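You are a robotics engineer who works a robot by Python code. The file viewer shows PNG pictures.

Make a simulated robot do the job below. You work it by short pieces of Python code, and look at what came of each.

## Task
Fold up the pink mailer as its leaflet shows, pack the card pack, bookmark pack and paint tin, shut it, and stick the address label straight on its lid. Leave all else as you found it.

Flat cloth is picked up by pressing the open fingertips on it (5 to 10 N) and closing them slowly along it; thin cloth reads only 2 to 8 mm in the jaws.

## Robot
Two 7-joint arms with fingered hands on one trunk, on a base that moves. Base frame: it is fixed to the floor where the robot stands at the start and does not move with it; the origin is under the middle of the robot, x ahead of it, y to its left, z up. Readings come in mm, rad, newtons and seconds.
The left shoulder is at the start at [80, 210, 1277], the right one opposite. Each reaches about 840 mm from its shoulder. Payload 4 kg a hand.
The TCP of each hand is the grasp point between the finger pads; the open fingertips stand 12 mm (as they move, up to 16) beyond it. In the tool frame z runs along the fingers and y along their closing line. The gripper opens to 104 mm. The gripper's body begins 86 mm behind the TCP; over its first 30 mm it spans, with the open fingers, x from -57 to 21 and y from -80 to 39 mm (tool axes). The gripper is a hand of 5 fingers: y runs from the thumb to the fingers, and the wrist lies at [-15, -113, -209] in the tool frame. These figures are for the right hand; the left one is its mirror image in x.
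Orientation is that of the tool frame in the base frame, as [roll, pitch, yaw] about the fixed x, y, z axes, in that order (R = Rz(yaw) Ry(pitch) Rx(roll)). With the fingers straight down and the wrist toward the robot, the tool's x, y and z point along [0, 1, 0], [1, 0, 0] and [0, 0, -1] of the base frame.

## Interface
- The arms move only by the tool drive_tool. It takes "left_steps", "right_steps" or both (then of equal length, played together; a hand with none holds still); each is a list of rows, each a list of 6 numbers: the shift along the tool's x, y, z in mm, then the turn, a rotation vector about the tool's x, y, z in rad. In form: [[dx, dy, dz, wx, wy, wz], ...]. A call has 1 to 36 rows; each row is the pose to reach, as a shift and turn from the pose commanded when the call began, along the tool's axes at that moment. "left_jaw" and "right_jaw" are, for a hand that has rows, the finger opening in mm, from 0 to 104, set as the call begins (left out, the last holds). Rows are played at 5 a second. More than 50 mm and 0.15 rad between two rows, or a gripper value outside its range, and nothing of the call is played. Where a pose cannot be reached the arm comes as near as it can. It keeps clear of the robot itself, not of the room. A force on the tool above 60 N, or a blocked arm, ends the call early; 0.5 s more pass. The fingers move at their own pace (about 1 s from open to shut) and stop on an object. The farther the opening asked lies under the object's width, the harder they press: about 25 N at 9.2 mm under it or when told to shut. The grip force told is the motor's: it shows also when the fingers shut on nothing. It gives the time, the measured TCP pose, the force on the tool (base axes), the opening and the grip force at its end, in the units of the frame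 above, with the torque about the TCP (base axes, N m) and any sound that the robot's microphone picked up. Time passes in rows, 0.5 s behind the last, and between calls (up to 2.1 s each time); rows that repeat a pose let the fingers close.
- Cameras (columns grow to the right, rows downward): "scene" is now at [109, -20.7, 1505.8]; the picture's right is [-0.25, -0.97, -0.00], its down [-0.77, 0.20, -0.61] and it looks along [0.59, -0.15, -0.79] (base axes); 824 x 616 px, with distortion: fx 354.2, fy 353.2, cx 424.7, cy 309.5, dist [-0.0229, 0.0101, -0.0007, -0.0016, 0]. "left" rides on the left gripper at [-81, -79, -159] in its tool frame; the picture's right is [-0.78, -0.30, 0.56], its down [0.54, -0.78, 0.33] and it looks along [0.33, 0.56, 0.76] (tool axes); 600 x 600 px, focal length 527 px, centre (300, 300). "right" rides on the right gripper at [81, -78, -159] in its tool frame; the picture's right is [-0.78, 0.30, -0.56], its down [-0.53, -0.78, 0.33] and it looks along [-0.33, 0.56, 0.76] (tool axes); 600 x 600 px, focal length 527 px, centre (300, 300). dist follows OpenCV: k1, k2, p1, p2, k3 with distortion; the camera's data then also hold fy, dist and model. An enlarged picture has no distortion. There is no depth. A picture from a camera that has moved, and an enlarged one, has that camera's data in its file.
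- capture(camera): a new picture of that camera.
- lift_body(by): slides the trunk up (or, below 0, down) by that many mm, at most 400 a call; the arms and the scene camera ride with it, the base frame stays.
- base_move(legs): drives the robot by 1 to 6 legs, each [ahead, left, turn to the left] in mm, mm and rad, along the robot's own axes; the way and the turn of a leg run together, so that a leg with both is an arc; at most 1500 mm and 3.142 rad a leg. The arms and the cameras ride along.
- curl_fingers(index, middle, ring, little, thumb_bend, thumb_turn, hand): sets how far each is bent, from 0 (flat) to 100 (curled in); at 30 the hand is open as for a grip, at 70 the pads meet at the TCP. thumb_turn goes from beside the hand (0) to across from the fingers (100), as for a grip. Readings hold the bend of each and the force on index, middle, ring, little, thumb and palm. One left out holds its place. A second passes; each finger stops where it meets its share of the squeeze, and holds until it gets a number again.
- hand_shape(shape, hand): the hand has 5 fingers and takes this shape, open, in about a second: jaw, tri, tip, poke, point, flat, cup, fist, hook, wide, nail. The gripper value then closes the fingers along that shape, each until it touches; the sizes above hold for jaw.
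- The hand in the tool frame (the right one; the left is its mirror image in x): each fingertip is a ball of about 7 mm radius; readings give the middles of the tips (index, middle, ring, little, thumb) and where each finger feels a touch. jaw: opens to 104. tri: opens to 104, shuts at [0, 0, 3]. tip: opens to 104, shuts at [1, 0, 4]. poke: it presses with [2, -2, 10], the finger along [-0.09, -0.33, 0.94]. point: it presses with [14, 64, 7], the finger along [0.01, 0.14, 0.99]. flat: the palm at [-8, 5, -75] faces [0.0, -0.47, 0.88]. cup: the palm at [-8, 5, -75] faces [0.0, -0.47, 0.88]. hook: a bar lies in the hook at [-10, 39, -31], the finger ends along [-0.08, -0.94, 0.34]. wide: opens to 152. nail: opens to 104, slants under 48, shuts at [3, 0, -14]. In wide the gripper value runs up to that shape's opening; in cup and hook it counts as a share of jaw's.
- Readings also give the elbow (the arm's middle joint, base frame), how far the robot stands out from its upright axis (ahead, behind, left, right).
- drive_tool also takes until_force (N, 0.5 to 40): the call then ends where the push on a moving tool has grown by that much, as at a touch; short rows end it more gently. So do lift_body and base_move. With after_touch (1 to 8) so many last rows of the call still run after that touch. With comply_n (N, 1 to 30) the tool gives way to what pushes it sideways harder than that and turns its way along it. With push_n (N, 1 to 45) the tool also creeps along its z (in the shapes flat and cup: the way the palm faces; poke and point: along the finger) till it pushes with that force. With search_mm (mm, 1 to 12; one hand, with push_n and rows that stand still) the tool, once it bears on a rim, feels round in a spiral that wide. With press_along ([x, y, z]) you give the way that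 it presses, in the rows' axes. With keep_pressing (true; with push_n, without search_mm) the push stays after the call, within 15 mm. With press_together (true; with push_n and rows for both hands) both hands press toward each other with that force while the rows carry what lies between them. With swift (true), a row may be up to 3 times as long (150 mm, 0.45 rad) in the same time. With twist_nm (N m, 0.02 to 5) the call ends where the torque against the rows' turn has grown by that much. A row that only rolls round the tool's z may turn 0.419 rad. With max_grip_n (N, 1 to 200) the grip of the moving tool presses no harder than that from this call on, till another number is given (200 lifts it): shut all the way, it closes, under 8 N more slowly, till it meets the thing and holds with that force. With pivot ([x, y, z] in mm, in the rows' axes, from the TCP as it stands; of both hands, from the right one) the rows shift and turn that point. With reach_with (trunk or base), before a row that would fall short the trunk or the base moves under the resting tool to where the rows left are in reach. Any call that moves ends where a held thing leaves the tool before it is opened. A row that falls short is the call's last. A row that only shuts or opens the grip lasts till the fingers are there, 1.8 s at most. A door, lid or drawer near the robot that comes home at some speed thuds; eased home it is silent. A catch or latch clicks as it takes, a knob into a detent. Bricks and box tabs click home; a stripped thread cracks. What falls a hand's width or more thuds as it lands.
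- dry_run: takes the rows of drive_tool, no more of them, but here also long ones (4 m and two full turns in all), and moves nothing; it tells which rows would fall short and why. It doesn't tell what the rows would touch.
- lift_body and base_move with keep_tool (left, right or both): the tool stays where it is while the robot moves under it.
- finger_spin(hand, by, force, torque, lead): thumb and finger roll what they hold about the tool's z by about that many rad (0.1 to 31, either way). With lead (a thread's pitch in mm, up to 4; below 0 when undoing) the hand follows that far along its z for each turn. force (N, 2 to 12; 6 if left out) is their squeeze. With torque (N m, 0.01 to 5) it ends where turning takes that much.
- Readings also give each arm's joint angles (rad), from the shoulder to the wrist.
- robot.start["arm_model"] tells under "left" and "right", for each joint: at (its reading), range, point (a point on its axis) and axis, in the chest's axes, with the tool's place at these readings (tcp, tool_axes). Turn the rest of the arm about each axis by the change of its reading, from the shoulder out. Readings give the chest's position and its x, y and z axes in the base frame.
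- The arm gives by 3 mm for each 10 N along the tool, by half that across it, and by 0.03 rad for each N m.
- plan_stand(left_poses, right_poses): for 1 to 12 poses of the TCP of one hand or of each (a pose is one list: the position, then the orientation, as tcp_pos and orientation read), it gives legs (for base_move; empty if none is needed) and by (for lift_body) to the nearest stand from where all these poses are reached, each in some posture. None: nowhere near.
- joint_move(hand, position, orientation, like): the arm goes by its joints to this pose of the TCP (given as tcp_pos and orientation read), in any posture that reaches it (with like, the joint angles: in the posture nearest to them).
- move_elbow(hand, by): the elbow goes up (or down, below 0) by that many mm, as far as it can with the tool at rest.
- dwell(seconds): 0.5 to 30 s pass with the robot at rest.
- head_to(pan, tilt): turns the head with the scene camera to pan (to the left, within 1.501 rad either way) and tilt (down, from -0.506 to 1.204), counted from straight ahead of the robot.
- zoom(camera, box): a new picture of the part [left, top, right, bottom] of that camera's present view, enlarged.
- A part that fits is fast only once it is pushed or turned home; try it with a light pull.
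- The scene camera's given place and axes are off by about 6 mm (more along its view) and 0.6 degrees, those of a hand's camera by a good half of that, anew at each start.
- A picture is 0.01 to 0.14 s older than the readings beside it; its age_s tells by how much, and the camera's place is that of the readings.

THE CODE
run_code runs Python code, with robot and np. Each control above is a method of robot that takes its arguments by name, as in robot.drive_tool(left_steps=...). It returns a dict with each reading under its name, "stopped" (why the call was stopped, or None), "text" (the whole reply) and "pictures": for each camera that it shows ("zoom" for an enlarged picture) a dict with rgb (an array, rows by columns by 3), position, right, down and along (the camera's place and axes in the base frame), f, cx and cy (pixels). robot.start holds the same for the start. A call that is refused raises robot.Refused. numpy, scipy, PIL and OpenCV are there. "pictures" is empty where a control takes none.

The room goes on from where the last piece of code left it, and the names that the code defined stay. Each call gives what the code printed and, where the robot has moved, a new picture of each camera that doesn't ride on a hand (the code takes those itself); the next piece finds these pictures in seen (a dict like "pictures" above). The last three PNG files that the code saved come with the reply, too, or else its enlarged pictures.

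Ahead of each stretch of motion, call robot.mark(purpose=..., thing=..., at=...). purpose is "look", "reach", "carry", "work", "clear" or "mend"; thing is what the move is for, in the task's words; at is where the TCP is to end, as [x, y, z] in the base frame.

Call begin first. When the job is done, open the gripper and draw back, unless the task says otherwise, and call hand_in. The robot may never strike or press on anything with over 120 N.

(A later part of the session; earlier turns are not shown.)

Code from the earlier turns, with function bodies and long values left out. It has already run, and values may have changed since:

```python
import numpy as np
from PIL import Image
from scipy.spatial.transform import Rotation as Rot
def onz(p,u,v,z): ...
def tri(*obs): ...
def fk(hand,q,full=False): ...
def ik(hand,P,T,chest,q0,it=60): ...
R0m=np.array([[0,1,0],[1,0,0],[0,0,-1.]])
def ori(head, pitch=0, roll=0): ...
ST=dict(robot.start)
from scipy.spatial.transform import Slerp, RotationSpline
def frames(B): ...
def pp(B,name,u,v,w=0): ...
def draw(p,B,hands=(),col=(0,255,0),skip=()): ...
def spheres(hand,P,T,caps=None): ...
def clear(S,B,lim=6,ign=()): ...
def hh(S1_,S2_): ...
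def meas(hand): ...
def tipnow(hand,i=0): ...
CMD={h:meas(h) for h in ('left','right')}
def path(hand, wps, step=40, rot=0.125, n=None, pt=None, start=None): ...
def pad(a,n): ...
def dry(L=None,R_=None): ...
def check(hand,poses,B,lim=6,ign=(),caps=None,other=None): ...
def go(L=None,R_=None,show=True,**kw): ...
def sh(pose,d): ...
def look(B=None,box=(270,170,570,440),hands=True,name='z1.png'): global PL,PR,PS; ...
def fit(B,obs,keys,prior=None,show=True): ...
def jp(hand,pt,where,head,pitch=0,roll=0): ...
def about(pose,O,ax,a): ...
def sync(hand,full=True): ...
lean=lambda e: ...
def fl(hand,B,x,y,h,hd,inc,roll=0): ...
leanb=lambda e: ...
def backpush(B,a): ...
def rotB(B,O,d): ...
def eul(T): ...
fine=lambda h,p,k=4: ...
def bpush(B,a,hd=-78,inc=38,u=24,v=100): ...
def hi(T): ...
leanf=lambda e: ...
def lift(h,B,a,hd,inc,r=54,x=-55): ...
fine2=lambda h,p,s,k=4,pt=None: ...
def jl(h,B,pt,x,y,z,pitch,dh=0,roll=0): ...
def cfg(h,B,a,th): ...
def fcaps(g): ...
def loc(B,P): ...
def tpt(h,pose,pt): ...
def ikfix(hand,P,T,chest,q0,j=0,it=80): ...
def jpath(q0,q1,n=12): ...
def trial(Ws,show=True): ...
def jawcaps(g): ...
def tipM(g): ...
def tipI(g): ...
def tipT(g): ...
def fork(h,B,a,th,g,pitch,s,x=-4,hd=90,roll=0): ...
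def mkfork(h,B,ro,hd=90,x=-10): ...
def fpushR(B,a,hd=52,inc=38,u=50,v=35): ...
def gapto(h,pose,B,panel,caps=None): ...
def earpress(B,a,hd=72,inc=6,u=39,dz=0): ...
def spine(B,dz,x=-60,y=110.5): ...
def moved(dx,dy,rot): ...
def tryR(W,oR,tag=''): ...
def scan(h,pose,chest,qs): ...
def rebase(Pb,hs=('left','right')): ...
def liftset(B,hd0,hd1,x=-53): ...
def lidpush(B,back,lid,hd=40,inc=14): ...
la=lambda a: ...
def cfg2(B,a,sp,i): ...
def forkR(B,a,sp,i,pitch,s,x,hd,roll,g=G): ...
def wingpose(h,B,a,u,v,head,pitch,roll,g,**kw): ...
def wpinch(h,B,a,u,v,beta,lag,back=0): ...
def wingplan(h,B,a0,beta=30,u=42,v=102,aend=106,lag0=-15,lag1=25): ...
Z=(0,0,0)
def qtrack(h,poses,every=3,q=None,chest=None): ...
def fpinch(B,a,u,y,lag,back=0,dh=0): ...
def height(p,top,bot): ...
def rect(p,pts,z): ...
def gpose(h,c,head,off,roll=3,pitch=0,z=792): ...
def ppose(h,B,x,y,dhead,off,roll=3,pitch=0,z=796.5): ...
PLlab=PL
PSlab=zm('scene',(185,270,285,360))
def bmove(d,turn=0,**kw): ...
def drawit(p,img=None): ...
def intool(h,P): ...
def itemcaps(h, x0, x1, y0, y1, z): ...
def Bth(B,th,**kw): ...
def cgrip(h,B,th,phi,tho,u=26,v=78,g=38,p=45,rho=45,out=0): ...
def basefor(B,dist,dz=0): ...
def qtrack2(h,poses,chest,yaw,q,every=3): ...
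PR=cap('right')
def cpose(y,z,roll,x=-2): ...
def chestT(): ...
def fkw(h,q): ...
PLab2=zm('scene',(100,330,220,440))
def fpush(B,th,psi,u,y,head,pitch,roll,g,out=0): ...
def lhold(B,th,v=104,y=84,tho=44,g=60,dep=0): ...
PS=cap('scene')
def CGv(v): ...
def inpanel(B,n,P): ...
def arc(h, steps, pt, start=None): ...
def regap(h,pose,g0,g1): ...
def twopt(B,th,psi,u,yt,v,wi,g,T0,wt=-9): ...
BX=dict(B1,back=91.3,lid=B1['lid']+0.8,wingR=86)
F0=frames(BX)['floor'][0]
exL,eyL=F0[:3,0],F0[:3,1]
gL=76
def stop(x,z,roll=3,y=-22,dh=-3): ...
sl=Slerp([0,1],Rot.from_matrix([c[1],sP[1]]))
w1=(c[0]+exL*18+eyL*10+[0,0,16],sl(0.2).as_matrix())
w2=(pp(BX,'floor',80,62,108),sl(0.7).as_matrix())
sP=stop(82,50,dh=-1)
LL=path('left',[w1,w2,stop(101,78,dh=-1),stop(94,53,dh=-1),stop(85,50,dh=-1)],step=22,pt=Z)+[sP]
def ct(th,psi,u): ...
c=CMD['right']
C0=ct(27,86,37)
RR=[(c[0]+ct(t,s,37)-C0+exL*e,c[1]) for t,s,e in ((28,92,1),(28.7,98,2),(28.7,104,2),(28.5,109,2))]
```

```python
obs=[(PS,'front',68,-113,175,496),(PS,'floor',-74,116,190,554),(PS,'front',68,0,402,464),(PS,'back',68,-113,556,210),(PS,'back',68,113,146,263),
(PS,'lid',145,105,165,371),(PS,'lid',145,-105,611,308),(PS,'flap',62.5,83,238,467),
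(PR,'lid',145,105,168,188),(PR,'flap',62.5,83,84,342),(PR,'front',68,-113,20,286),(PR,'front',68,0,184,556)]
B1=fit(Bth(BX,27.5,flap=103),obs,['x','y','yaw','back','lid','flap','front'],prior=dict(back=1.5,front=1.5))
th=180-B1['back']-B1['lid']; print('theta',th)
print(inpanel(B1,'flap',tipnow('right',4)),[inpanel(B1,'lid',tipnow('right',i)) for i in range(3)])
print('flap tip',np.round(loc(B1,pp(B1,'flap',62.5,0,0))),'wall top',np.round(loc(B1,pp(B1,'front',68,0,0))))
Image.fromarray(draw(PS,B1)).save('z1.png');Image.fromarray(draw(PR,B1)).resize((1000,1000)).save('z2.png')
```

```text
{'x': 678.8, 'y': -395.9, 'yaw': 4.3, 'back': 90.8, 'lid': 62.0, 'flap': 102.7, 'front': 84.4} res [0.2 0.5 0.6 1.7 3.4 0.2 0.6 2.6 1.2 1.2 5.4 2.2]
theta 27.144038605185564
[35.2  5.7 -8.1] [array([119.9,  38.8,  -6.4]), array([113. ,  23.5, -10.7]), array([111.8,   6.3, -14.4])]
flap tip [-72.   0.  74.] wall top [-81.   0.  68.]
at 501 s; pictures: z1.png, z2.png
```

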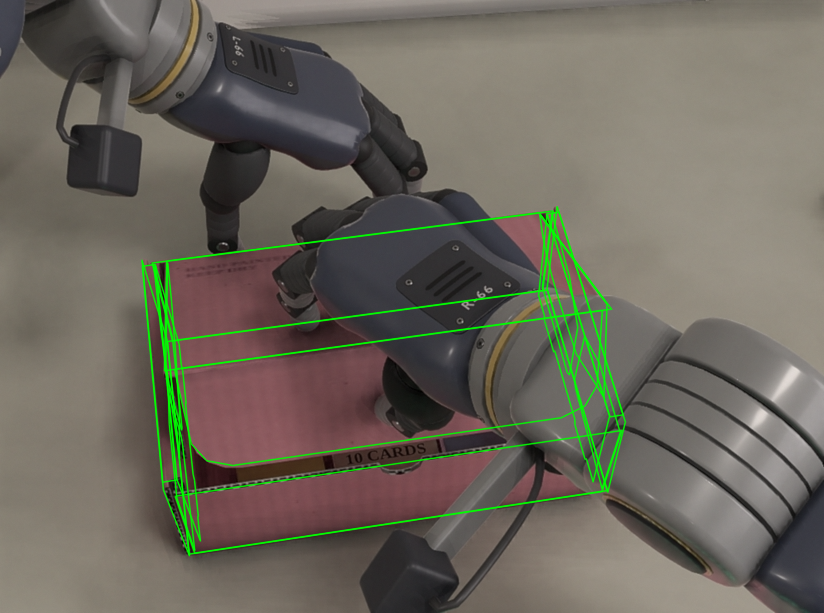

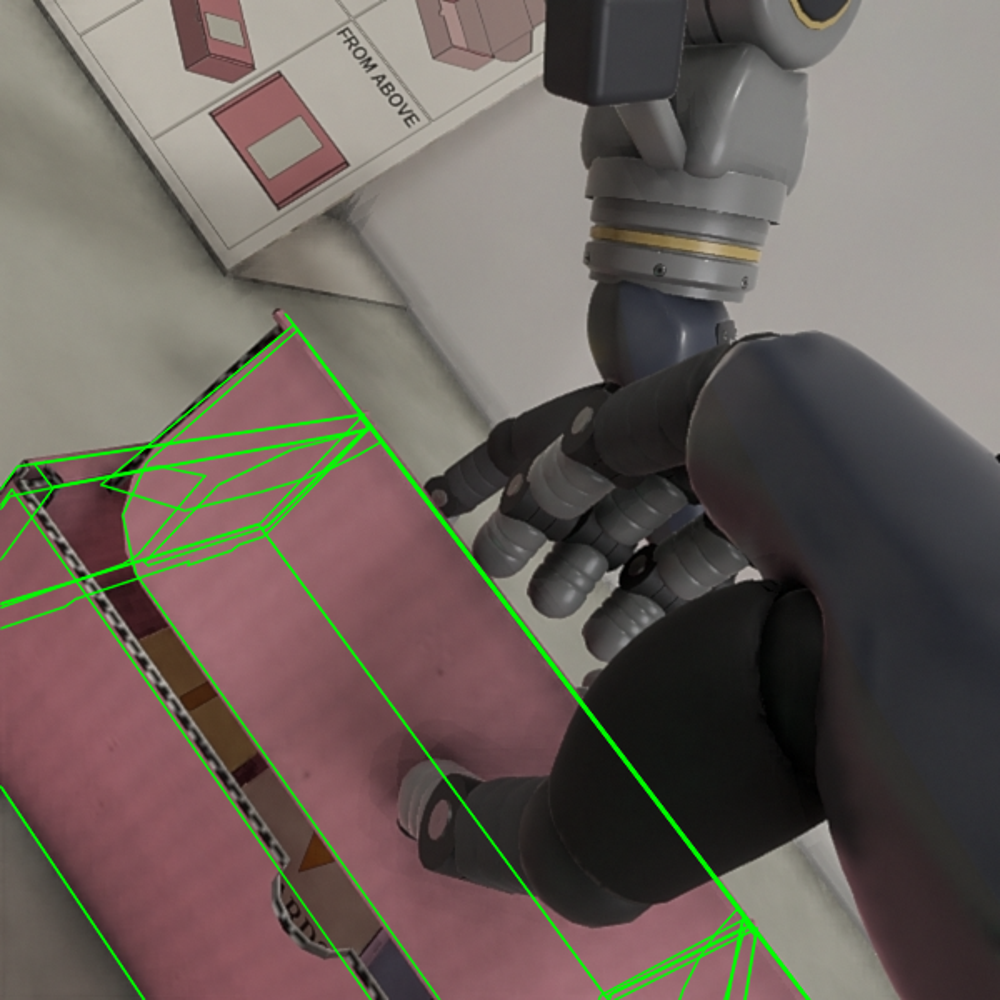

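```python
BX=B1; Lm=frames(BX)['lid'][0]; HO,HA=Lm[:3,3],Lm[:3,1]; F0=frames(BX)['floor'][0]; exL,eyL=F0[:3,0],F0[:3,1]
RR=[about(CMD['right'],HO,-HA,a) for a in (2,4.5,7,9.5)]
print(np.round(loc(BX,tpt('right',RR[-1],tipT(44)))))
robot.mark(purpose='work',thing='lid of the pink mailer',at=list(map(float,RR[-1][0])))
r=go(None,RR)
look(Bth(BX,17.7),(320,160,520,328))
```

```text
[-74.   5.  77.]
t 502.1 stopped: None
left [762.8, -365.3, 835.8] [3.102, -0.048, 0.095] F [1.7, -0.2, -0.4] gap 74.0 ff [3.0, 0.0, 0.1, 0.0, 0.0, 0.1]
right [620.4, -380.3, 880.2] [2.523, 0.185, 2.152] F [-3.4, -0.6, 2.6] gap 42.2 ff [0.6, 0.1, 0.1, 0.0, 4.0, 0.1]
  > left_touch: [[-13.3, 48.6, -12.6], -, -, -, -]
  > right_touch: [[7.8, 24.1, 8.0], -, -, -, [-2.0, -28.5, 8.4]]
  > right joints allow a turn about the tool's z of: [3.142, -1.396]
  right tip [ 636.4 -359.7  892.3] err 1.0 q [1.0, 0.46, -1.75, 1.9, 0.01, -0.57, 0.26]
at 502 s; pictures: scene, z1.png, z2.png
```

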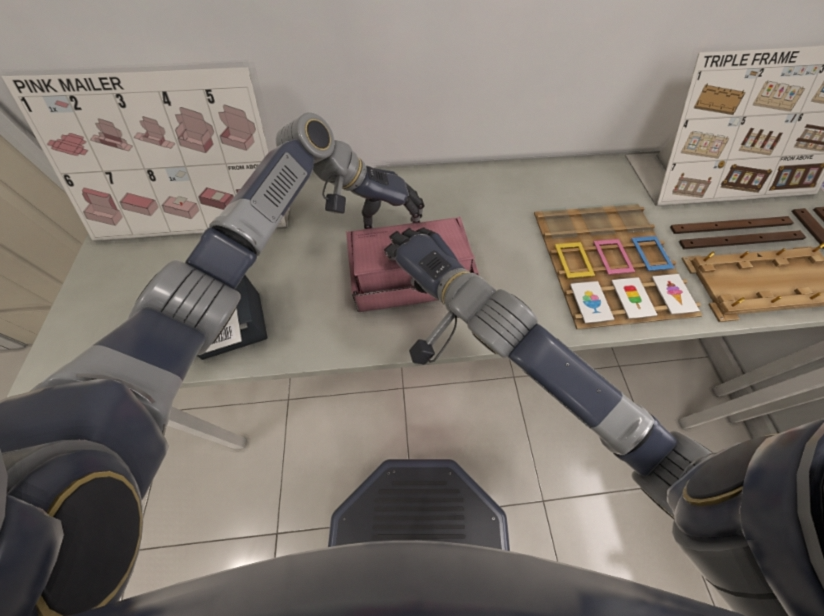

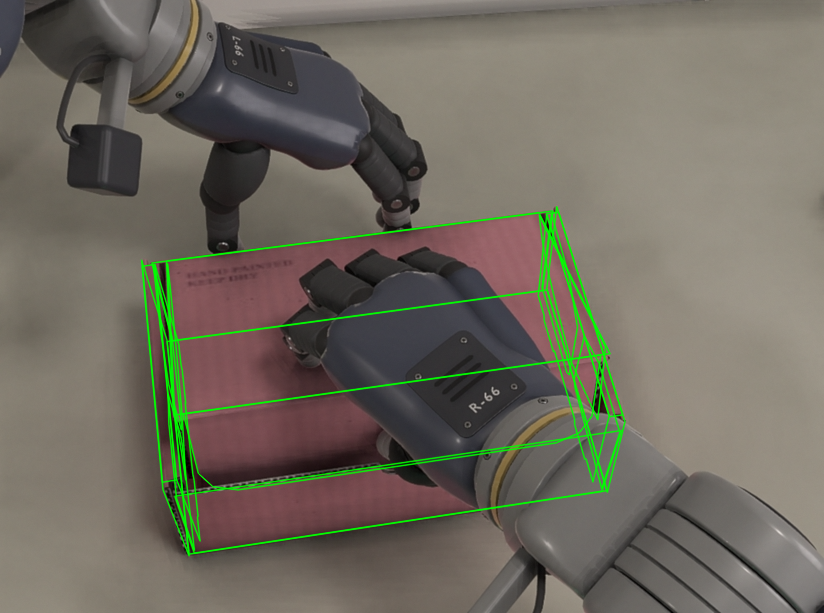

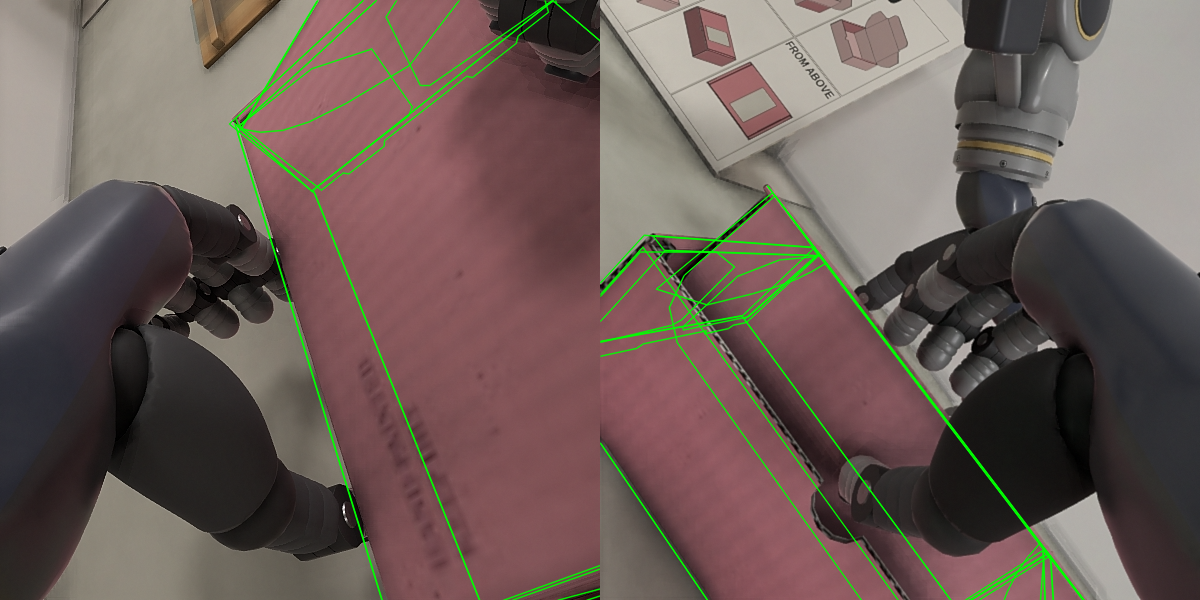

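```python
c=CMD['right']; g=60
print(np.round(Rot.from_matrix(c[1]@R0m.T).as_euler('ZXY',degrees=True)),inpanel(Bth(BX,17.7),'lid',tipnow('right',0)))
I0=tpt('right',c,tipI(44)); T1=ori(33,-3,-2); sl=Slerp([0,1],Rot.from_matrix([c[1],T1]))
RR=[]
for a,f in ((0.5,0.15),(2,0.36),(4,0.58),(7,0.8),(10.5,1),(13.5,1),(16,1)):
    C=HO+Rot.from_rotvec(-HA*np.radians(a)).apply(I0-HO); T=sl(f).as_matrix(); RR.append((C-T@np.array(tipI(g)),T))
check('right',RR,[Bth(BX,17.7-a,flap=93) for a in (0.5,2,4,7,10.5,13.5,16)],lim=8,caps=jawcaps(g),other=CMD['left']+(jawcaps(76),))
robot.mark(purpose='work',thing='lid of the pink mailer',at=list(map(float,RR[-1][0])))
r=go(None,RR,right_jaw=g)
print(np.round(loc(BX,tipnow('right',0)),1))
look(Bth(BX,1.7,flap=90),(320,160,520,328))
```

```text
[ 33. -11. -36.] [119.8  39.4  -5.1]
right 7 rows; near: {('ttip', 'front'): (0.5, 0), ('tip', 'lid'): (-2.9, 0), ('ttip', 'flap'): (4.1, 0)} ('other hand', (70, 'palm', 'cam', 4))
t 504.0 stopped: None
left [762.3, -365.0, 835.5] [3.104, -0.05, 0.092] F [0.1, 0.5, 0.9] gap 74.1 ff [0.4, 0.1, 0.1, 0.0, 0.0, 0.1]
right [603.3, -385.2, 862.0] [3.086, 0.036, 2.145] F [0.9, -0.6, 2.8] gap 60.3 ff [2.0, 0.9, 0.0, 0.1, 0.0, 0.0]
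  > left_touch: [[-14.5, 47.8, -13.6], -, -, -, -]
  > right_touch: [[8.9, 40.6, 10.7], [-7.0, 35.7, 11.6], -, -, -]
  > right joints allow a turn about the tool's z of: [1.222, -3.316]
  right tip [ 632.3 -359.7  859.1] err 0.5 q [0.47, 0.79, -1.33, 1.8, 0.51, -1.26, 0.4]
[-43.6  39.6  76.1]
at 504 s; pictures: scene, z1.png, z2.png
```

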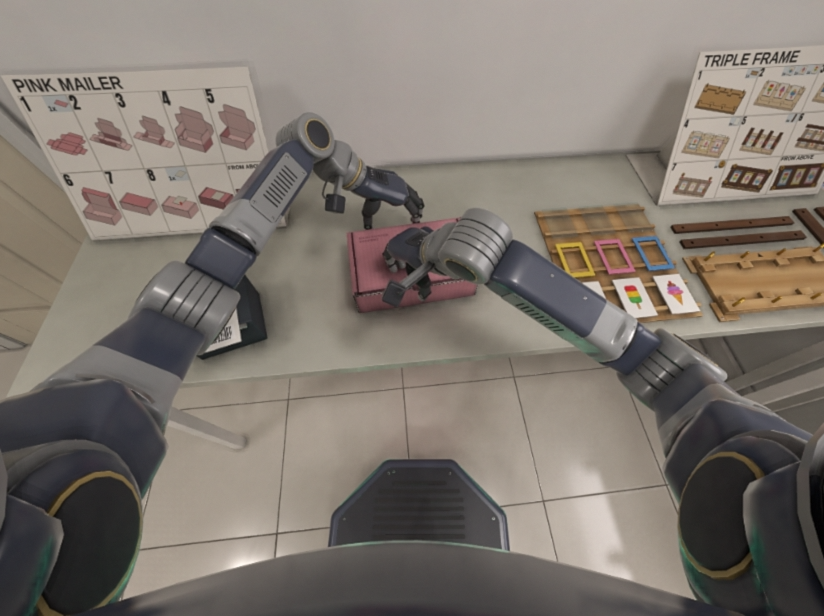

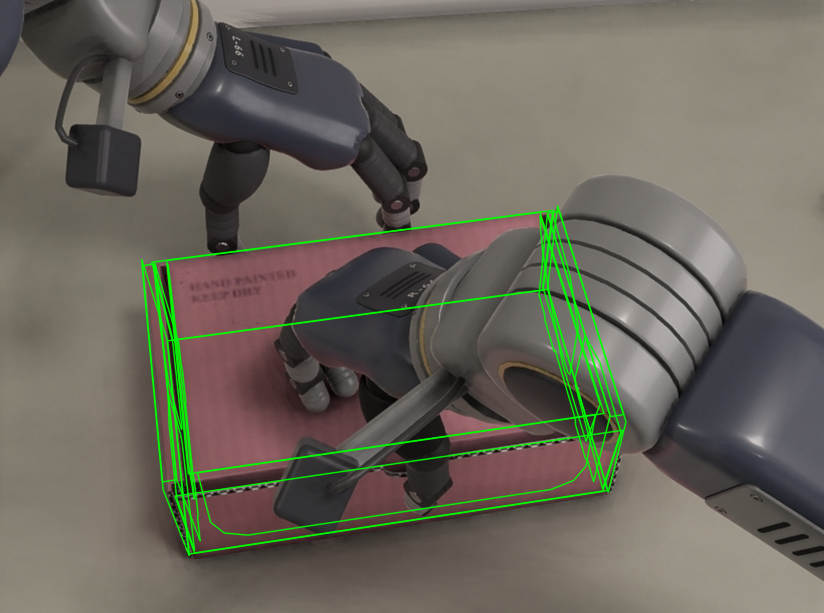

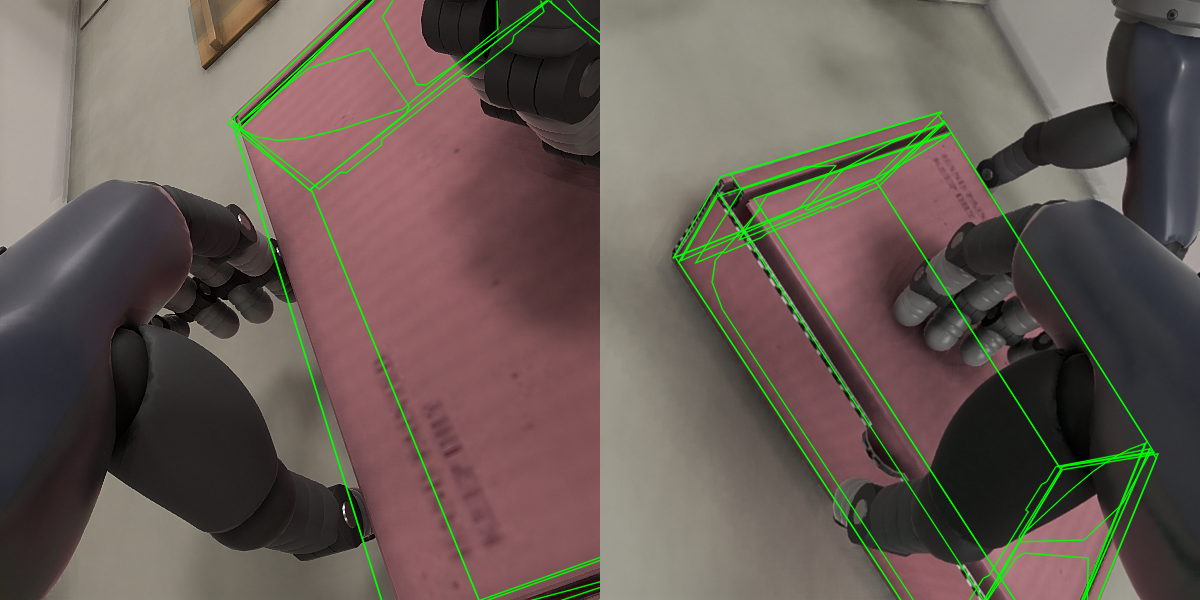

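```python
c=CMD['right']
robot.mark(purpose='work',thing='lid of the pink mailer',at=list(map(float,c[0]+[0,0,-4])))
r=go(None,[c]*14,push_n=9,press_along=list(map(float,c[1].T@[0,0,-1])))
print(np.round(loc(BX,tipnow('right',0)),1))
look(None,(320,160,520,328))
```

```text
t 507.2 stopped: None
left [761.9, -365.3, 835.8] [3.1, -0.05, 0.092] F [0.3, 0.1, -0.3] gap 73.4 ff [0.7, 0.0, 0.0, 0.1, 0.0, 0.1]
right [602.8, -383.6, 857.1] [3.072, 0.033, 2.147] F [-1.0, -0.7, 10.0] gap 60.2 ff [5.5, 4.5, 0.1, 0.0, 0.0, 0.1]
  > left_mean force: [0.66, 0.16, -0.12]
  > left_touch: [[-14.2, 48.2, -11.8], -, -, -, -]
  > right_mean force: [-0.03, -0.64, 7.19]
  > right_touch: [[9.6, 39.3, 12.4], [-7.3, 35.6, 12.3], -, -, -]
  > right joints allow a turn about the tool's z of: [1.396, -3.316]
  right tip [ 630.8 -358.8  855.1] err 5.2 q [0.48, 0.76, -1.34, 1.8, 0.49, -1.24, 0.39]
[-45.1  40.6  72.1]
at 507 s; pictures: scene, z1.png, z2.png
```

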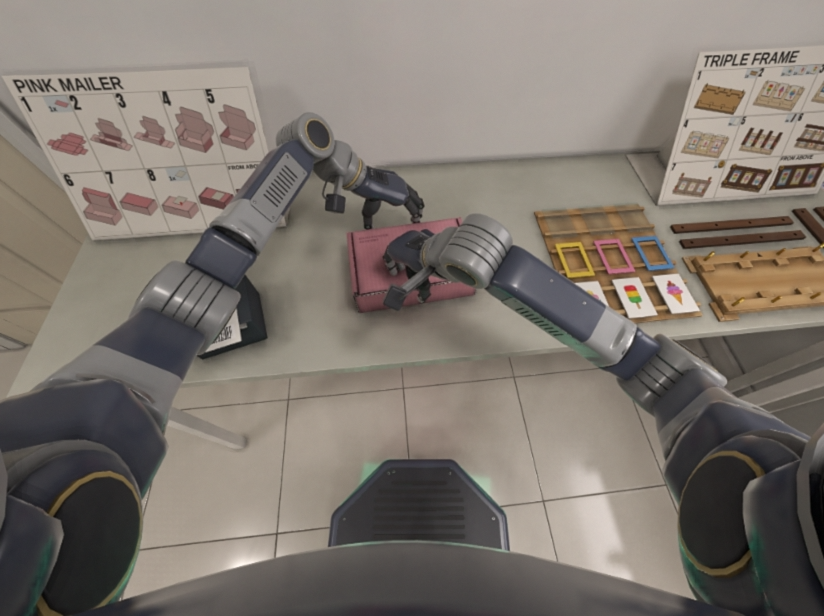

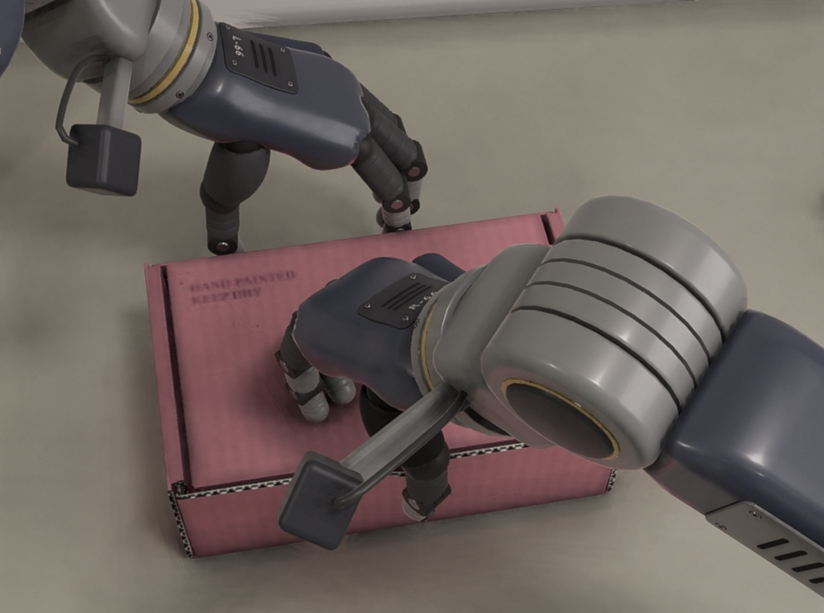

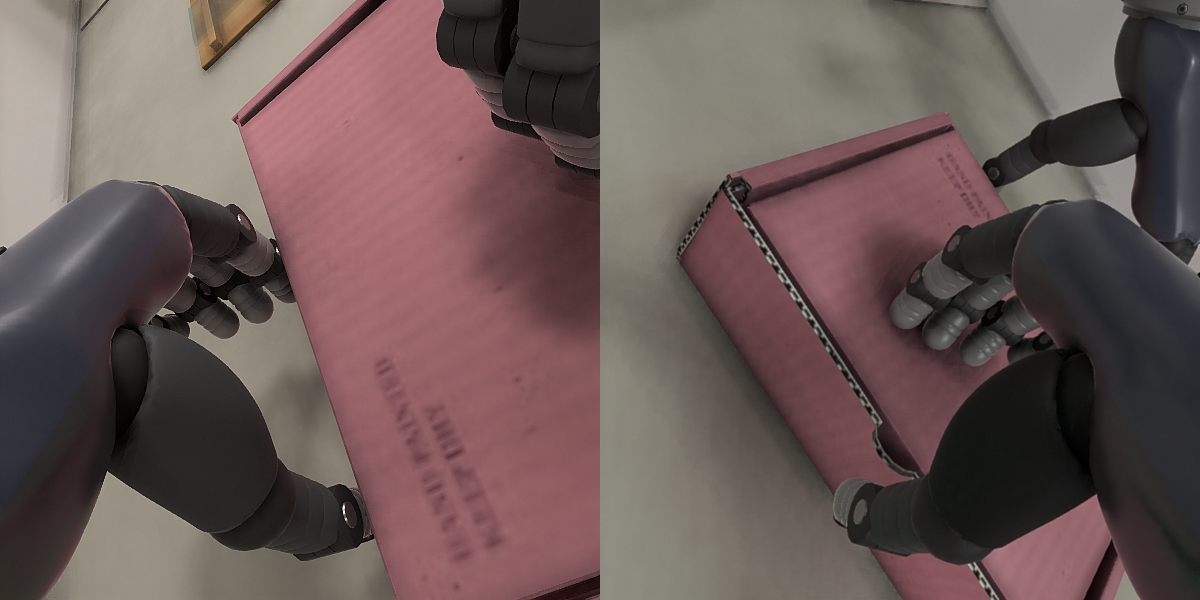

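```python
Image.fromarray(PSlab3['rgb']).save('z1.png')
print('FR',tri((PSlab,489,155),(PLab2,492,143),(PLlab,300+283*.4,200+568*.4)))
print('NR',tri((PSlab,497,487),(PLab2,467,473)))
print('bar',tri((PSlab,540,403),(PLab2,517,391),(PLlab,300+668*.4,200+137*.4)))
for z in (857,):
    print([np.round(onz(PSlab,*q,z),1) for q in ((489,155),(227,208),(497,487))]); print([np.round(onz(PLab2,*q,z),1) for q in ((492,143),(467,473),(202,540))])
```

```text
FR (array([626.9, -74. , 855.9]), [1.1, 0.6, 1.7])
NR (array([ 518.1, -103.8,  854.3]), [0.1, 0.1])
bar (array([ 543.1, -110. ,  854.9]), [1.2, 0.9, 1.6])
[array([627.5, -74.4, 857. ]), array([607.9,  -1. , 857. ]), array([ 516.9, -105.2,  857. ])]
[array([627.1, -74.8, 857. ]), array([ 517.4, -105.8,  857. ]), array([497.3, -32.7, 857. ])]
at 507 s; pictures: z1.png
```

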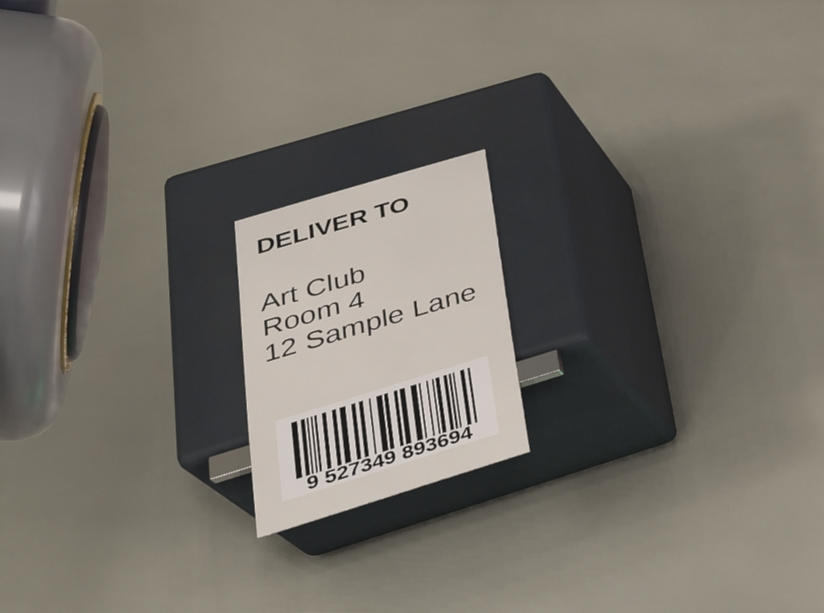

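```python
FR=tri((PSlab,489,155),(PLab2,492,143),(PSlab3,485,149),(PLlab,300+283*.4,200+568*.4)); NR=tri((PSlab,497,487),(PLab2,467,473),(PSlab3,529,452)); NL=tri((PLab2,202,540),(PSlab3,257,538)); FL=tri((PSlab,227,208),(PSlab3,235,221))
print(FR,NR,NL,FL)
print('bar',[np.round(onz(PSlab3,*q,855),1) for q in ((562,370),(212,479))],'body',[np.round(onz(PSlab3,*q,855),1) for q in ((585,335),(178,460),(545,74),(166,180))])
BX=dict(Bth(BX,-1.3,flap=88,wingL=86,wingR=86),x=677.5)
def labpose(h,C,head,pitch): return jp(h,(-3,0,3.5),C,head,pitch,0)
pick=labpose('right',(517,-66,856.5),15.4,-66); place=labpose('right',pp(BX,'floor',-47,-12,86),BX['yaw'],-66)
prs=jp('left',tipI(40),pp(BX,'floor',35,-8,76),-55,-35,5)
def rel(p,chest,yaw): Rz=Rot.from_euler('z',-yaw,degrees=True).as_matrix(); return Rz@(p[0]-chest),Rz@p[1]
for bx,by,yw_,z in ((40,-320,5,1170),(40,-320,5,1080),(0,-300,5,1080),(0,-300,10,1120),(-20,-280,0,1080),(20,-260,0,1080)):
    ch_=np.array([bx,by,z]); print(bx,by,yw_,z)
    for n,h,p,q in (('pick','right',pick,[0.3,0.6,-1.5,1.3,-1.3,-1.2,2.0]),('place','right',place,[0.6,0.5,-1.5,1.5,-1.3,-0.7,1.7]),('press','left',prs,[0.5,0.9,-0.9,1.0,1.4,-1.0,-0.8])):
        q,e,er,m=ik(h,*rel(p,ch_,yw_),[0,0,0],q); pts=fk(h,q,True)[2]; print('   ',n,np.round(q,1),'e %.0f m %.2f'%(e,m),'elbow',np.round(pts[3]),'wrist',np.round(pts[5]))
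```

```text
(array([627. , -74.1, 856.1]), [0.9, 0.4, 0.7, 1.9]) (array([ 518.1, -103.8,  854.1]), [0.1, 0.0, 0.1]) (array([497.9, -30.5, 854.4]), [0.1, 0.1]) (array([611.3,   2.9, 851.2]), [0.2, 0.2])
bar [array([ 544.3, -110. ,  855. ]), array([518.1, -13.6, 855. ])] body [array([ 555.9, -115.2,  855. ]), array([525.3,  -2.3, 855. ]), array([657. , -88.5, 855. ]), array([626.6,  25.2, 855. ])]
40 -320 5 1170
    pick [-0.6  0.6 -1.   0.9 -1.4 -1.3  2. ] e 0 m 0.70 elbow [ 219. -131. -253.] wrist [ 263.  156. -331.]
    place [ 1.1  0.5 -1.9  1.5 -1.6 -0.9  2.1] e 0 m 0.63 elbow [ 127. -354. -258.] wrist [ 341. -152. -318.]
    press [-0.1  0.8 -0.6  0.8  1.5 -0.6 -1.3] e 0 m 0.72 elbow [ 288.  209. -214.] wrist [ 556.   72. -216.]
40 -320 5 1080
    pick [-0.5  0.6 -1.   1.2 -1.3 -1.3  1.7] e 0 m 0.75 elbow [ 229. -142. -250.] wrist [ 263.  156. -241.]
    place [ 1.2  0.4 -1.8  1.8 -1.4 -0.6  1.7] e 0 m 0.66 elbow [ 102. -329. -274.] wrist [ 341. -152. -228.]
    press [ 0.1  0.9 -0.8  1.   1.4 -0.7 -0.9] e 0 m 0.92 elbow [ 312.  237. -187.] wrist [ 556.   72. -126.]
0 -300 5 1080
    pick [-0.4  0.6 -1.1  1.2 -1.3 -1.2  1.7] e 0 m 0.83 elbow [ 242. -162. -247.] wrist [ 301.  133. -241.]
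    place [ 1.   0.3 -1.4  1.6 -1.5 -0.4  1.8] e 0 m 0.85 elbow [ 112. -302. -284.] wrist [ 379. -175. -228.]
    press [-0.1  1.1 -0.6  0.6  1.5 -0.7 -1.1] e 0 m 0.61 elbow [ 331.  191. -159.] wrist [ 594.   49. -126.]
0 -300 10 1120
    pick [-0.3  0.6 -1.1  1.1 -1.4 -1.2  1.8] e 0 m 0.80 elbow [ 228. -182. -258.] wrist [ 312.  106. -281.]
    place [ 1.3  0.5 -1.8  1.6 -1.6 -0.7  2. ] e 0 m 0.59 elbow [ 104. -361. -258.] wrist [ 362. -208. -268.]
    press [-0.3  1.1 -0.4  0.3  1.6 -0.7 -1.5] e 0 m 0.29 elbow [ 328.  132. -145.] wrist [ 596.   -3. -166.]
-20 -280 0 1080
    pick [-0.4  0.7 -1.1  1.1 -1.3 -1.1  1.8] e 0 m 0.90 elbow [ 252. -157. -239.] wrist [ 308.  138. -241.]
    place [ 0.8  0.5 -1.3  1.5 -1.5 -0.5  1.9] e 0 m 1.05 elbow [ 158. -317. -268.] wrist [ 413. -162. -228.]
    press [-0.1  1.1 -0.6  0.6  1.5 -0.6 -1.1] e 0 m 0.57 elbow [ 334.  203. -155.] wrist [ 607.   80. -126.]
20 -260 0 1080
    pick [-0.3  0.5 -1.1  1.3 -1.3 -1.1  1.7] e 0 m 0.87 elbow [ 225. -178. -260.] wrist [ 268.  118. -241.]
    place [ 1.1  0.4 -1.5  1.7 -1.5 -0.4  1.9] e 0 m 0.76 elbow [ 107. -312. -281.] wrist [ 373. -182. -228.]
    press [ 0.   1.  -0.8  0.9  1.3 -0.6 -0.9] e 0 m 0.83 elbow [ 321.  225. -175.] wrist [ 567.   60. -126.]
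at 507 s; pictures: none, as the robot has not moved
```

```python
pick=labpose('left',(517,-65,855),15.3,-66); place=labpose('left',pp(BX,'floor',-47,-12,84),BX['yaw'],-66)
def armcaps(h,pose,ch_,yw_,q):
    q,e,er,m=ik(h,*rel(pose,ch_,yw_),[0,0,0],q); pts=fk(h,q,True)[2]; Rz=Rot.from_euler('z',yw_,degrees=True).as_matrix()
    E,W=Rz@pts[3]+ch_,Rz@pts[5]+ch_; C=np.array([E+(W-E)*t for t in np.linspace(0,1,10)])
    return q,e,m,E,W,(C,np.full(10,48.),['arm']*10)
for bx,by,yw_,z in ((-25,-345,0,1170),(-10,-345,0,1170),(-10,-345,0,1100)):
  ch_=np.array([bx,by,z]); print(bx,by,yw_,z)
  for n,p,q in (('pre',sh(pick,-pick[1][:,2]*30),[1.0,0.5,-1.7,1.6,-1.3,-0.7,1.7]),('pick',pick,[1.0,0.5,-1.7,1.6,-1.3,-0.7,1.7]),('place',place,[0.0,0.6,-1.3,1.1,-1.3,-1.0,1.9])):
    q,e,m,E,W,S=armcaps('left',p,ch_,yw_,q); print('   ',n,np.round(q,1),'e %.0f m %.2f'%(e,m),np.round(E),np.round(W))
  for hd,pt in ((40,-40),(50,-40),(50,-30)):
    prs=jp('right',tipT(50),pp(BX,'floor',25,-14,75),hd,pt,0)
    q,e,m,E,W,S=armcaps('right',prs,ch_,yw_,[0.5,0.9,-0.9,1.0,1.4,-1.0,-0.8]); SL=spheres('left',*place,jawcaps(3))
    print('    press',hd,pt,np.round(q,1),'e %.0f m %.2f'%(e,m),np.round(E),np.round(W),hh(S,SL),hh(spheres('right',*prs,jawcaps(50)),SL))
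```

```text
-25 -345 0 1170
    pre [ 1.4  0.8 -2.3  1.6 -1.4 -1.3  2.1] e 0 m 0.22 [ 74.  86. 966.] [ 255. -124.  850.]
    pick [ 1.4  0.7 -2.2  1.5 -1.5 -1.1  2.2] e 0 m 0.34 [ 74.  70. 950.] [ 282. -117.  838.]
    place [-0.3  0.7 -1.   0.7 -1.4 -1.2  2.1] e 0 m 0.70 [ 235. -175.  935.] [ 391. -417.  850.]
    press 40 -40 [ 0.1  0.9 -0.4  0.7  1.5 -0.6 -1.3] e 0 m 0.68 [ 265. -594.  961.] [ 561. -547.  969.] (43, 'arm', 'cam') (14, 'cam', 'palm')
    press 50 -40 [ 0.1  1.  -0.3  0.5  1.6 -0.8 -1.5] e 0 m 0.46 [ 288. -583.  986.] [ 588. -569.  969.] (56, 'arm', 'cam') (20, 'thumb', 'fing')
    press 50 -30 [ 0.1  1.1 -0.5  0.5  1.5 -0.8 -1.3] e 0 m 0.42 [ 304. -590. 1010.] [ 602. -552. 1002.] (82, 'arm', 'cam') (26, 'thumb', 'fing')
-10 -345 0 1170
    pre [ 1.4  0.8 -2.4  1.7 -1.4 -1.3  2.2] e 0 m 0.15 [ 88.  93. 974.] [ 255. -124.  850.]
    pick [ 1.4  0.7 -2.3  1.6 -1.4 -1.2  2.2] e 0 m 0.26 [ 88.  79. 959.] [ 282. -117.  838.]
    place [-0.3  0.7 -1.   0.8 -1.4 -1.2  2. ] e 0 m 0.77 [ 241. -168.  927.] [ 391. -417.  850.]
    press 40 -40 [ 0.2  0.8 -0.5  0.8  1.5 -0.6 -1.2] e 0 m 0.79 [ 267. -605.  952.] [ 561. -547.  969.] (41, 'arm', 'cam') (14, 'cam', 'palm')
    press 50 -40 [ 0.1  0.9 -0.4  0.6  1.6 -0.8 -1.4] e 0 m 0.59 [ 288. -593.  970.] [ 588. -569.  969.] (52, 'arm', 'cam') (20, 'thumb', 'fing')
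    press 50 -30 [ 0.2  1.  -0.5  0.6  1.5 -0.8 -1.2] e 0 m 0.57 [ 306. -603.  994.] [ 602. -552. 1002.] (77, 'arm', 'cam') (26, 'thumb', 'fing')
-10 -345 0 1100
    pre [ 1.4  0.9 -2.3  1.9 -1.3 -1.3  2. ] e 0 m 0.23 [ 86. 112. 928.] [ 255. -124.  850.]
    pick [ 1.4  0.8 -2.2  1.8 -1.3 -1.2  2. ] e 0 m 0.33 [ 85.  99. 910.] [ 282. -117.  838.]
    place [-0.2  0.7 -1.   1.1 -1.3 -1.1  1.8] e 0 m 0.87 [ 244. -155.  858.] [ 391. -417.  850.]
    press 40 -40 [ 0.3  0.9 -0.7  1.   1.4 -0.6 -0.9] e 0 m 0.94 [ 280. -632.  903.] [ 561. -547.  969.] (31, 'arm', 'cam') (14, 'cam', 'palm')
    press 50 -40 [ 0.2  1.  -0.5  0.8  1.5 -0.8 -1.2] e 0 m 0.77 [ 295. -615.  915.] [ 588. -569.  969.] (38, 'arm', 'cam') (20, 'thumb', 'fing')
    press 50 -30 [ 0.2  1.1 -0.6  0.7  1.4 -0.8 -1. ] e 0 m 0.71 [ 315. -622.  944.] [ 602. -552. 1002.] (58, 'arm', 'cam') (26, 'thumb', 'fing')
at 507 s; pictures: none, as the robot has not moved
```

```python
CMD['right']=meas('right'); sync('right')
F0=frames(BX)['floor'][0]; exL,eyL=F0[:3,0],F0[:3,1]
hovL=jp('left',tipT(60),pp(BX,'floor',28,25,160),-58,-35,0)
c=CMD['left']; cr=CMD['right']
LL=path('left',[sh(c,exL*10+[0,0,8]),sh(c,exL*10+[0,0,50]),hovL],step=30,pt=Z)
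upR=(cr[0]+[-30,-25,48],ori(28,-20,0))
RR=path('right',[sh(cr,(0,0,16)),upR],n=6,pt=Z); n=max(len(LL),len(RR)); LL=pad(LL,n); RR=pad(RR,n)
check('left',LL,BX,lim=10,caps=jawcaps(76),other=[p+(jawcaps(60),) for p in RR]); dry(LL,RR)
chN=np.array([15,-280,1170]); dN=chN-np.array(ST['chest position']); print(dN,np.round(hovL[0]))
for t in (0.25,0.5,0.75,1): print(hh(spheres('left',*hovL,jawcaps(76)),spheres('right',*sh(upR,dN*t),jawcaps(60))),clear(spheres('right',*sh(upR,dN*t),jawcaps(60)),BX,25))
print(armcaps('left',hovL,chN,-3,[0.5,0.9,-0.9,1.0,1.4,-1.0,-0.8])[:5])
prs=jp('left',tipT(60),pp(BX,'floor',45,-12,74),-58,-35,0); print(armcaps('left',prs,chN,-3,[0.5,0.9,-0.9,1.0,1.4,-1.0,-0.8])[:5])
pick=labpose('right',(517,-65,855),15.3,-66); print(armcaps('right',pick,chN,-3,[0.3,0.6,-1.5,1.3,-1.3,-1.2,2.0])[:5])
```

```text
sync right [-0.7 -1.6 -4. ] 0.018
left 8 rows; near: {} ('other hand', (78, 'thumb', 'fing', 7))
every row is in reach
left fingertips at the last pose, as now bent (base frame): [[734.0, -429.0, 989.0], [749.0, -421.0, 990.0], [761.0, -411.0, 994.0], [770.0, -396.0, 1005.0], [699.0, -363.0, 938.0]]
right fingertips at the last pose, as now bent (base frame): [[601.0, -388.0, 910.0], [609.0, -403.0, 910.0], [616.0, -418.0, 913.0], [621.0, -431.0, 926.0], [542.0, -426.0, 885.0]]
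[-124.2   73.9   -0.2] [ 719. -394.  967.]
(86, 'cam', 'palm') {}
(84, 'cam', 'palm') {}
(90, 'cam', 'fing') {}
(98, 'cam', 'fing') {}
(array([ 0. ,  1.1, -0.6,  0.8,  1.4, -0.7, -0.9]), np.float64(3.13928041384408e-13), np.float64(0.7337642346760564), array([ 359.2,  -66.9, 1012.6]), array([ 619. , -205.3, 1073.5]))
(array([-0.2,  1.1, -0.3,  0.3,  1.6, -0.7, -1.5]), np.float64(7.728100596238356e-11), np.float64(0.2174093568944398), array([ 359.2, -137.1, 1026. ]), array([ 638.8, -240.9,  987.5]))
(array([-0.6,  0.6, -1.1,  0.9, -1.4, -1.2,  2. ]), np.float64(1.8852829216231156e-13), np.float64(0.8026951933039927), array([ 235.3, -424. ,  921.6]), array([ 288.2, -140.1,  837.8]))
at 507 s; pictures: scene
```

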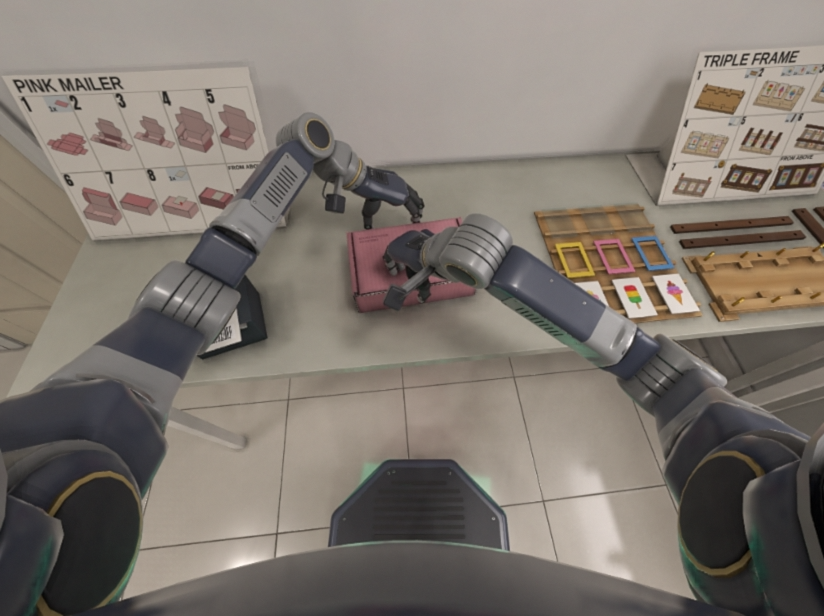

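```python
chN=np.array([40,-290,1170.]); dN=chN-np.array(ST['chest position']); dN[2]=0   # heading stays -6.4
pre=sh(pick,-ori(15.3)[:,1]*32)
place=labpose('right',pp(BX,'floor',-47,-12,84),BX['yaw'],-66)
st0=sh(upR,dN)
A_=path('right',[(np.array([478,-190,895.]),ori(20,-45,0)),pre,pick],step=40,pt=Z,start=st0)
B_=path('right',[sh(pick,(-10,0,35)),(np.array([600,-330,900.]),ori(8,-66,0)),place],step=40,pt=Z,start=pick)
dry(None,RR[:6]+[sh(p,-dN) for p in A_+B_])
hovL=jp('left',tipT(60),pp(BX,'floor',35,105,160),-58,-35,0)
print(armcaps('left',prs,chN,-6.4,[0.5,0.9,-0.9,1.0,1.4,-1.0,-0.8])[:3])
check('right',A_+B_,BX,lim=12,caps=jawcaps(10),other=hovL+(jawcaps(76),))
```

```text
every row is in reach
right fingertips at the last pose, as now bent (base frame): [[746.0, -465.0, 900.0], [747.0, -482.0, 900.0], [744.0, -498.0, 902.0], [736.0, -514.0, 910.0], [715.0, -474.0, 832.0]]
(array([ 0. ,  0.9, -0.6,  0.7,  1.5, -0.6, -1.2]), np.float64(3.6515260596643195e-13), np.float64(0.6454226016628244))
right 20 rows; near: {('tip', 'label'): (-2.5, 7), ('ttip', 'label'): (0.6, 7), ('lit', 'label'): (6.2, 7), ('tip', 'printer'): (-1.5, 7), ('lit', 'printer'): (7.2, 7), ('ttip', 'printer'): (1.4, 7), ('thumb', 'label'): (1.9, 7), ('ttip', 'front'): (-0.5, 19), ('thumb', 'front'): (-7.1, 19), ('thumb', 'lid'): (-6.9, 19), ('thumb', 'flap'): (-6.3, 19), ('ttip', 'lid'): (-4.9, 19), ('ttip', 'flap'): (-4.3, 19)} ('other hand', (76, 'fing', 'cam', 13))
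at 507 s; pictures: scene
```

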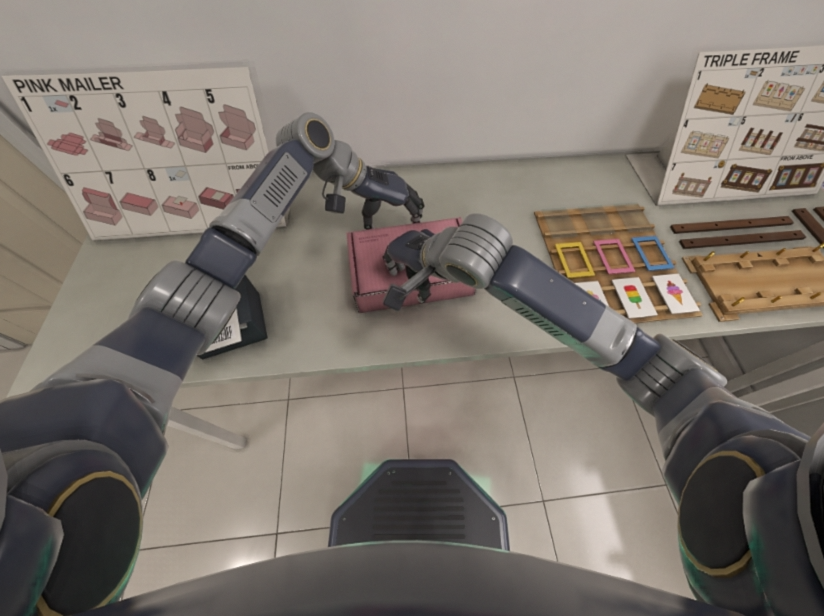

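```python
LL=path('left',[sh(c,exL*10+[0,0,8]),sh(c,exL*10+[0,0,50]),hovL],step=30,pt=Z)
RR=path('right',[sh(cr,(0,0,16)),upR],n=6,pt=Z); n=max(len(LL),len(RR)); LL=pad(LL,n); RR=pad(RR,n)
check('left',LL,BX,lim=10,caps=jawcaps(76))
robot.mark(purpose='clear',thing='pink mailer',at=list(map(float,upR[0])))
r=go(LL,RR,left_jaw=78,right_jaw=64)
look(BX,(320,180,520,348))
```

```text
left 8 rows; near: {} 
t 509.2 stopped: None
left [718.4, -311.3, 968.1] [2.531, 0.003, 0.56] F [-1.1, -0.3, -0.1] gap 75.5 ff [0.0, 0.0, 0.1, 0.0, 0.0, 0.1]
right [573.6, -411.1, 901.2] [2.79, -0.002, 2.059] F [0.0, -0.6, 0.9] gap 64.3 ff [0.1, 0.1, 0.0, 0.1, 0.0, 0.0]
  > left joints allow a turn about the tool's z of: [2.618, -2.269]
  > right joints allow a turn about the tool's z of: [1.396, -4.014]
  left tip [ 734.4 -348.7  991. ] err 2.9 q [0.64, 0.61, -0.65, 1.59, 1.26, -1.11, -0.78]
  right tip [ 604.5 -387.3  911.1] err 1.8 q [0.92, 0.52, -1.57, 2.11, 0.26, -1.09, 0.35]
at 509 s; pictures: scene, z1.png, z2.png
```

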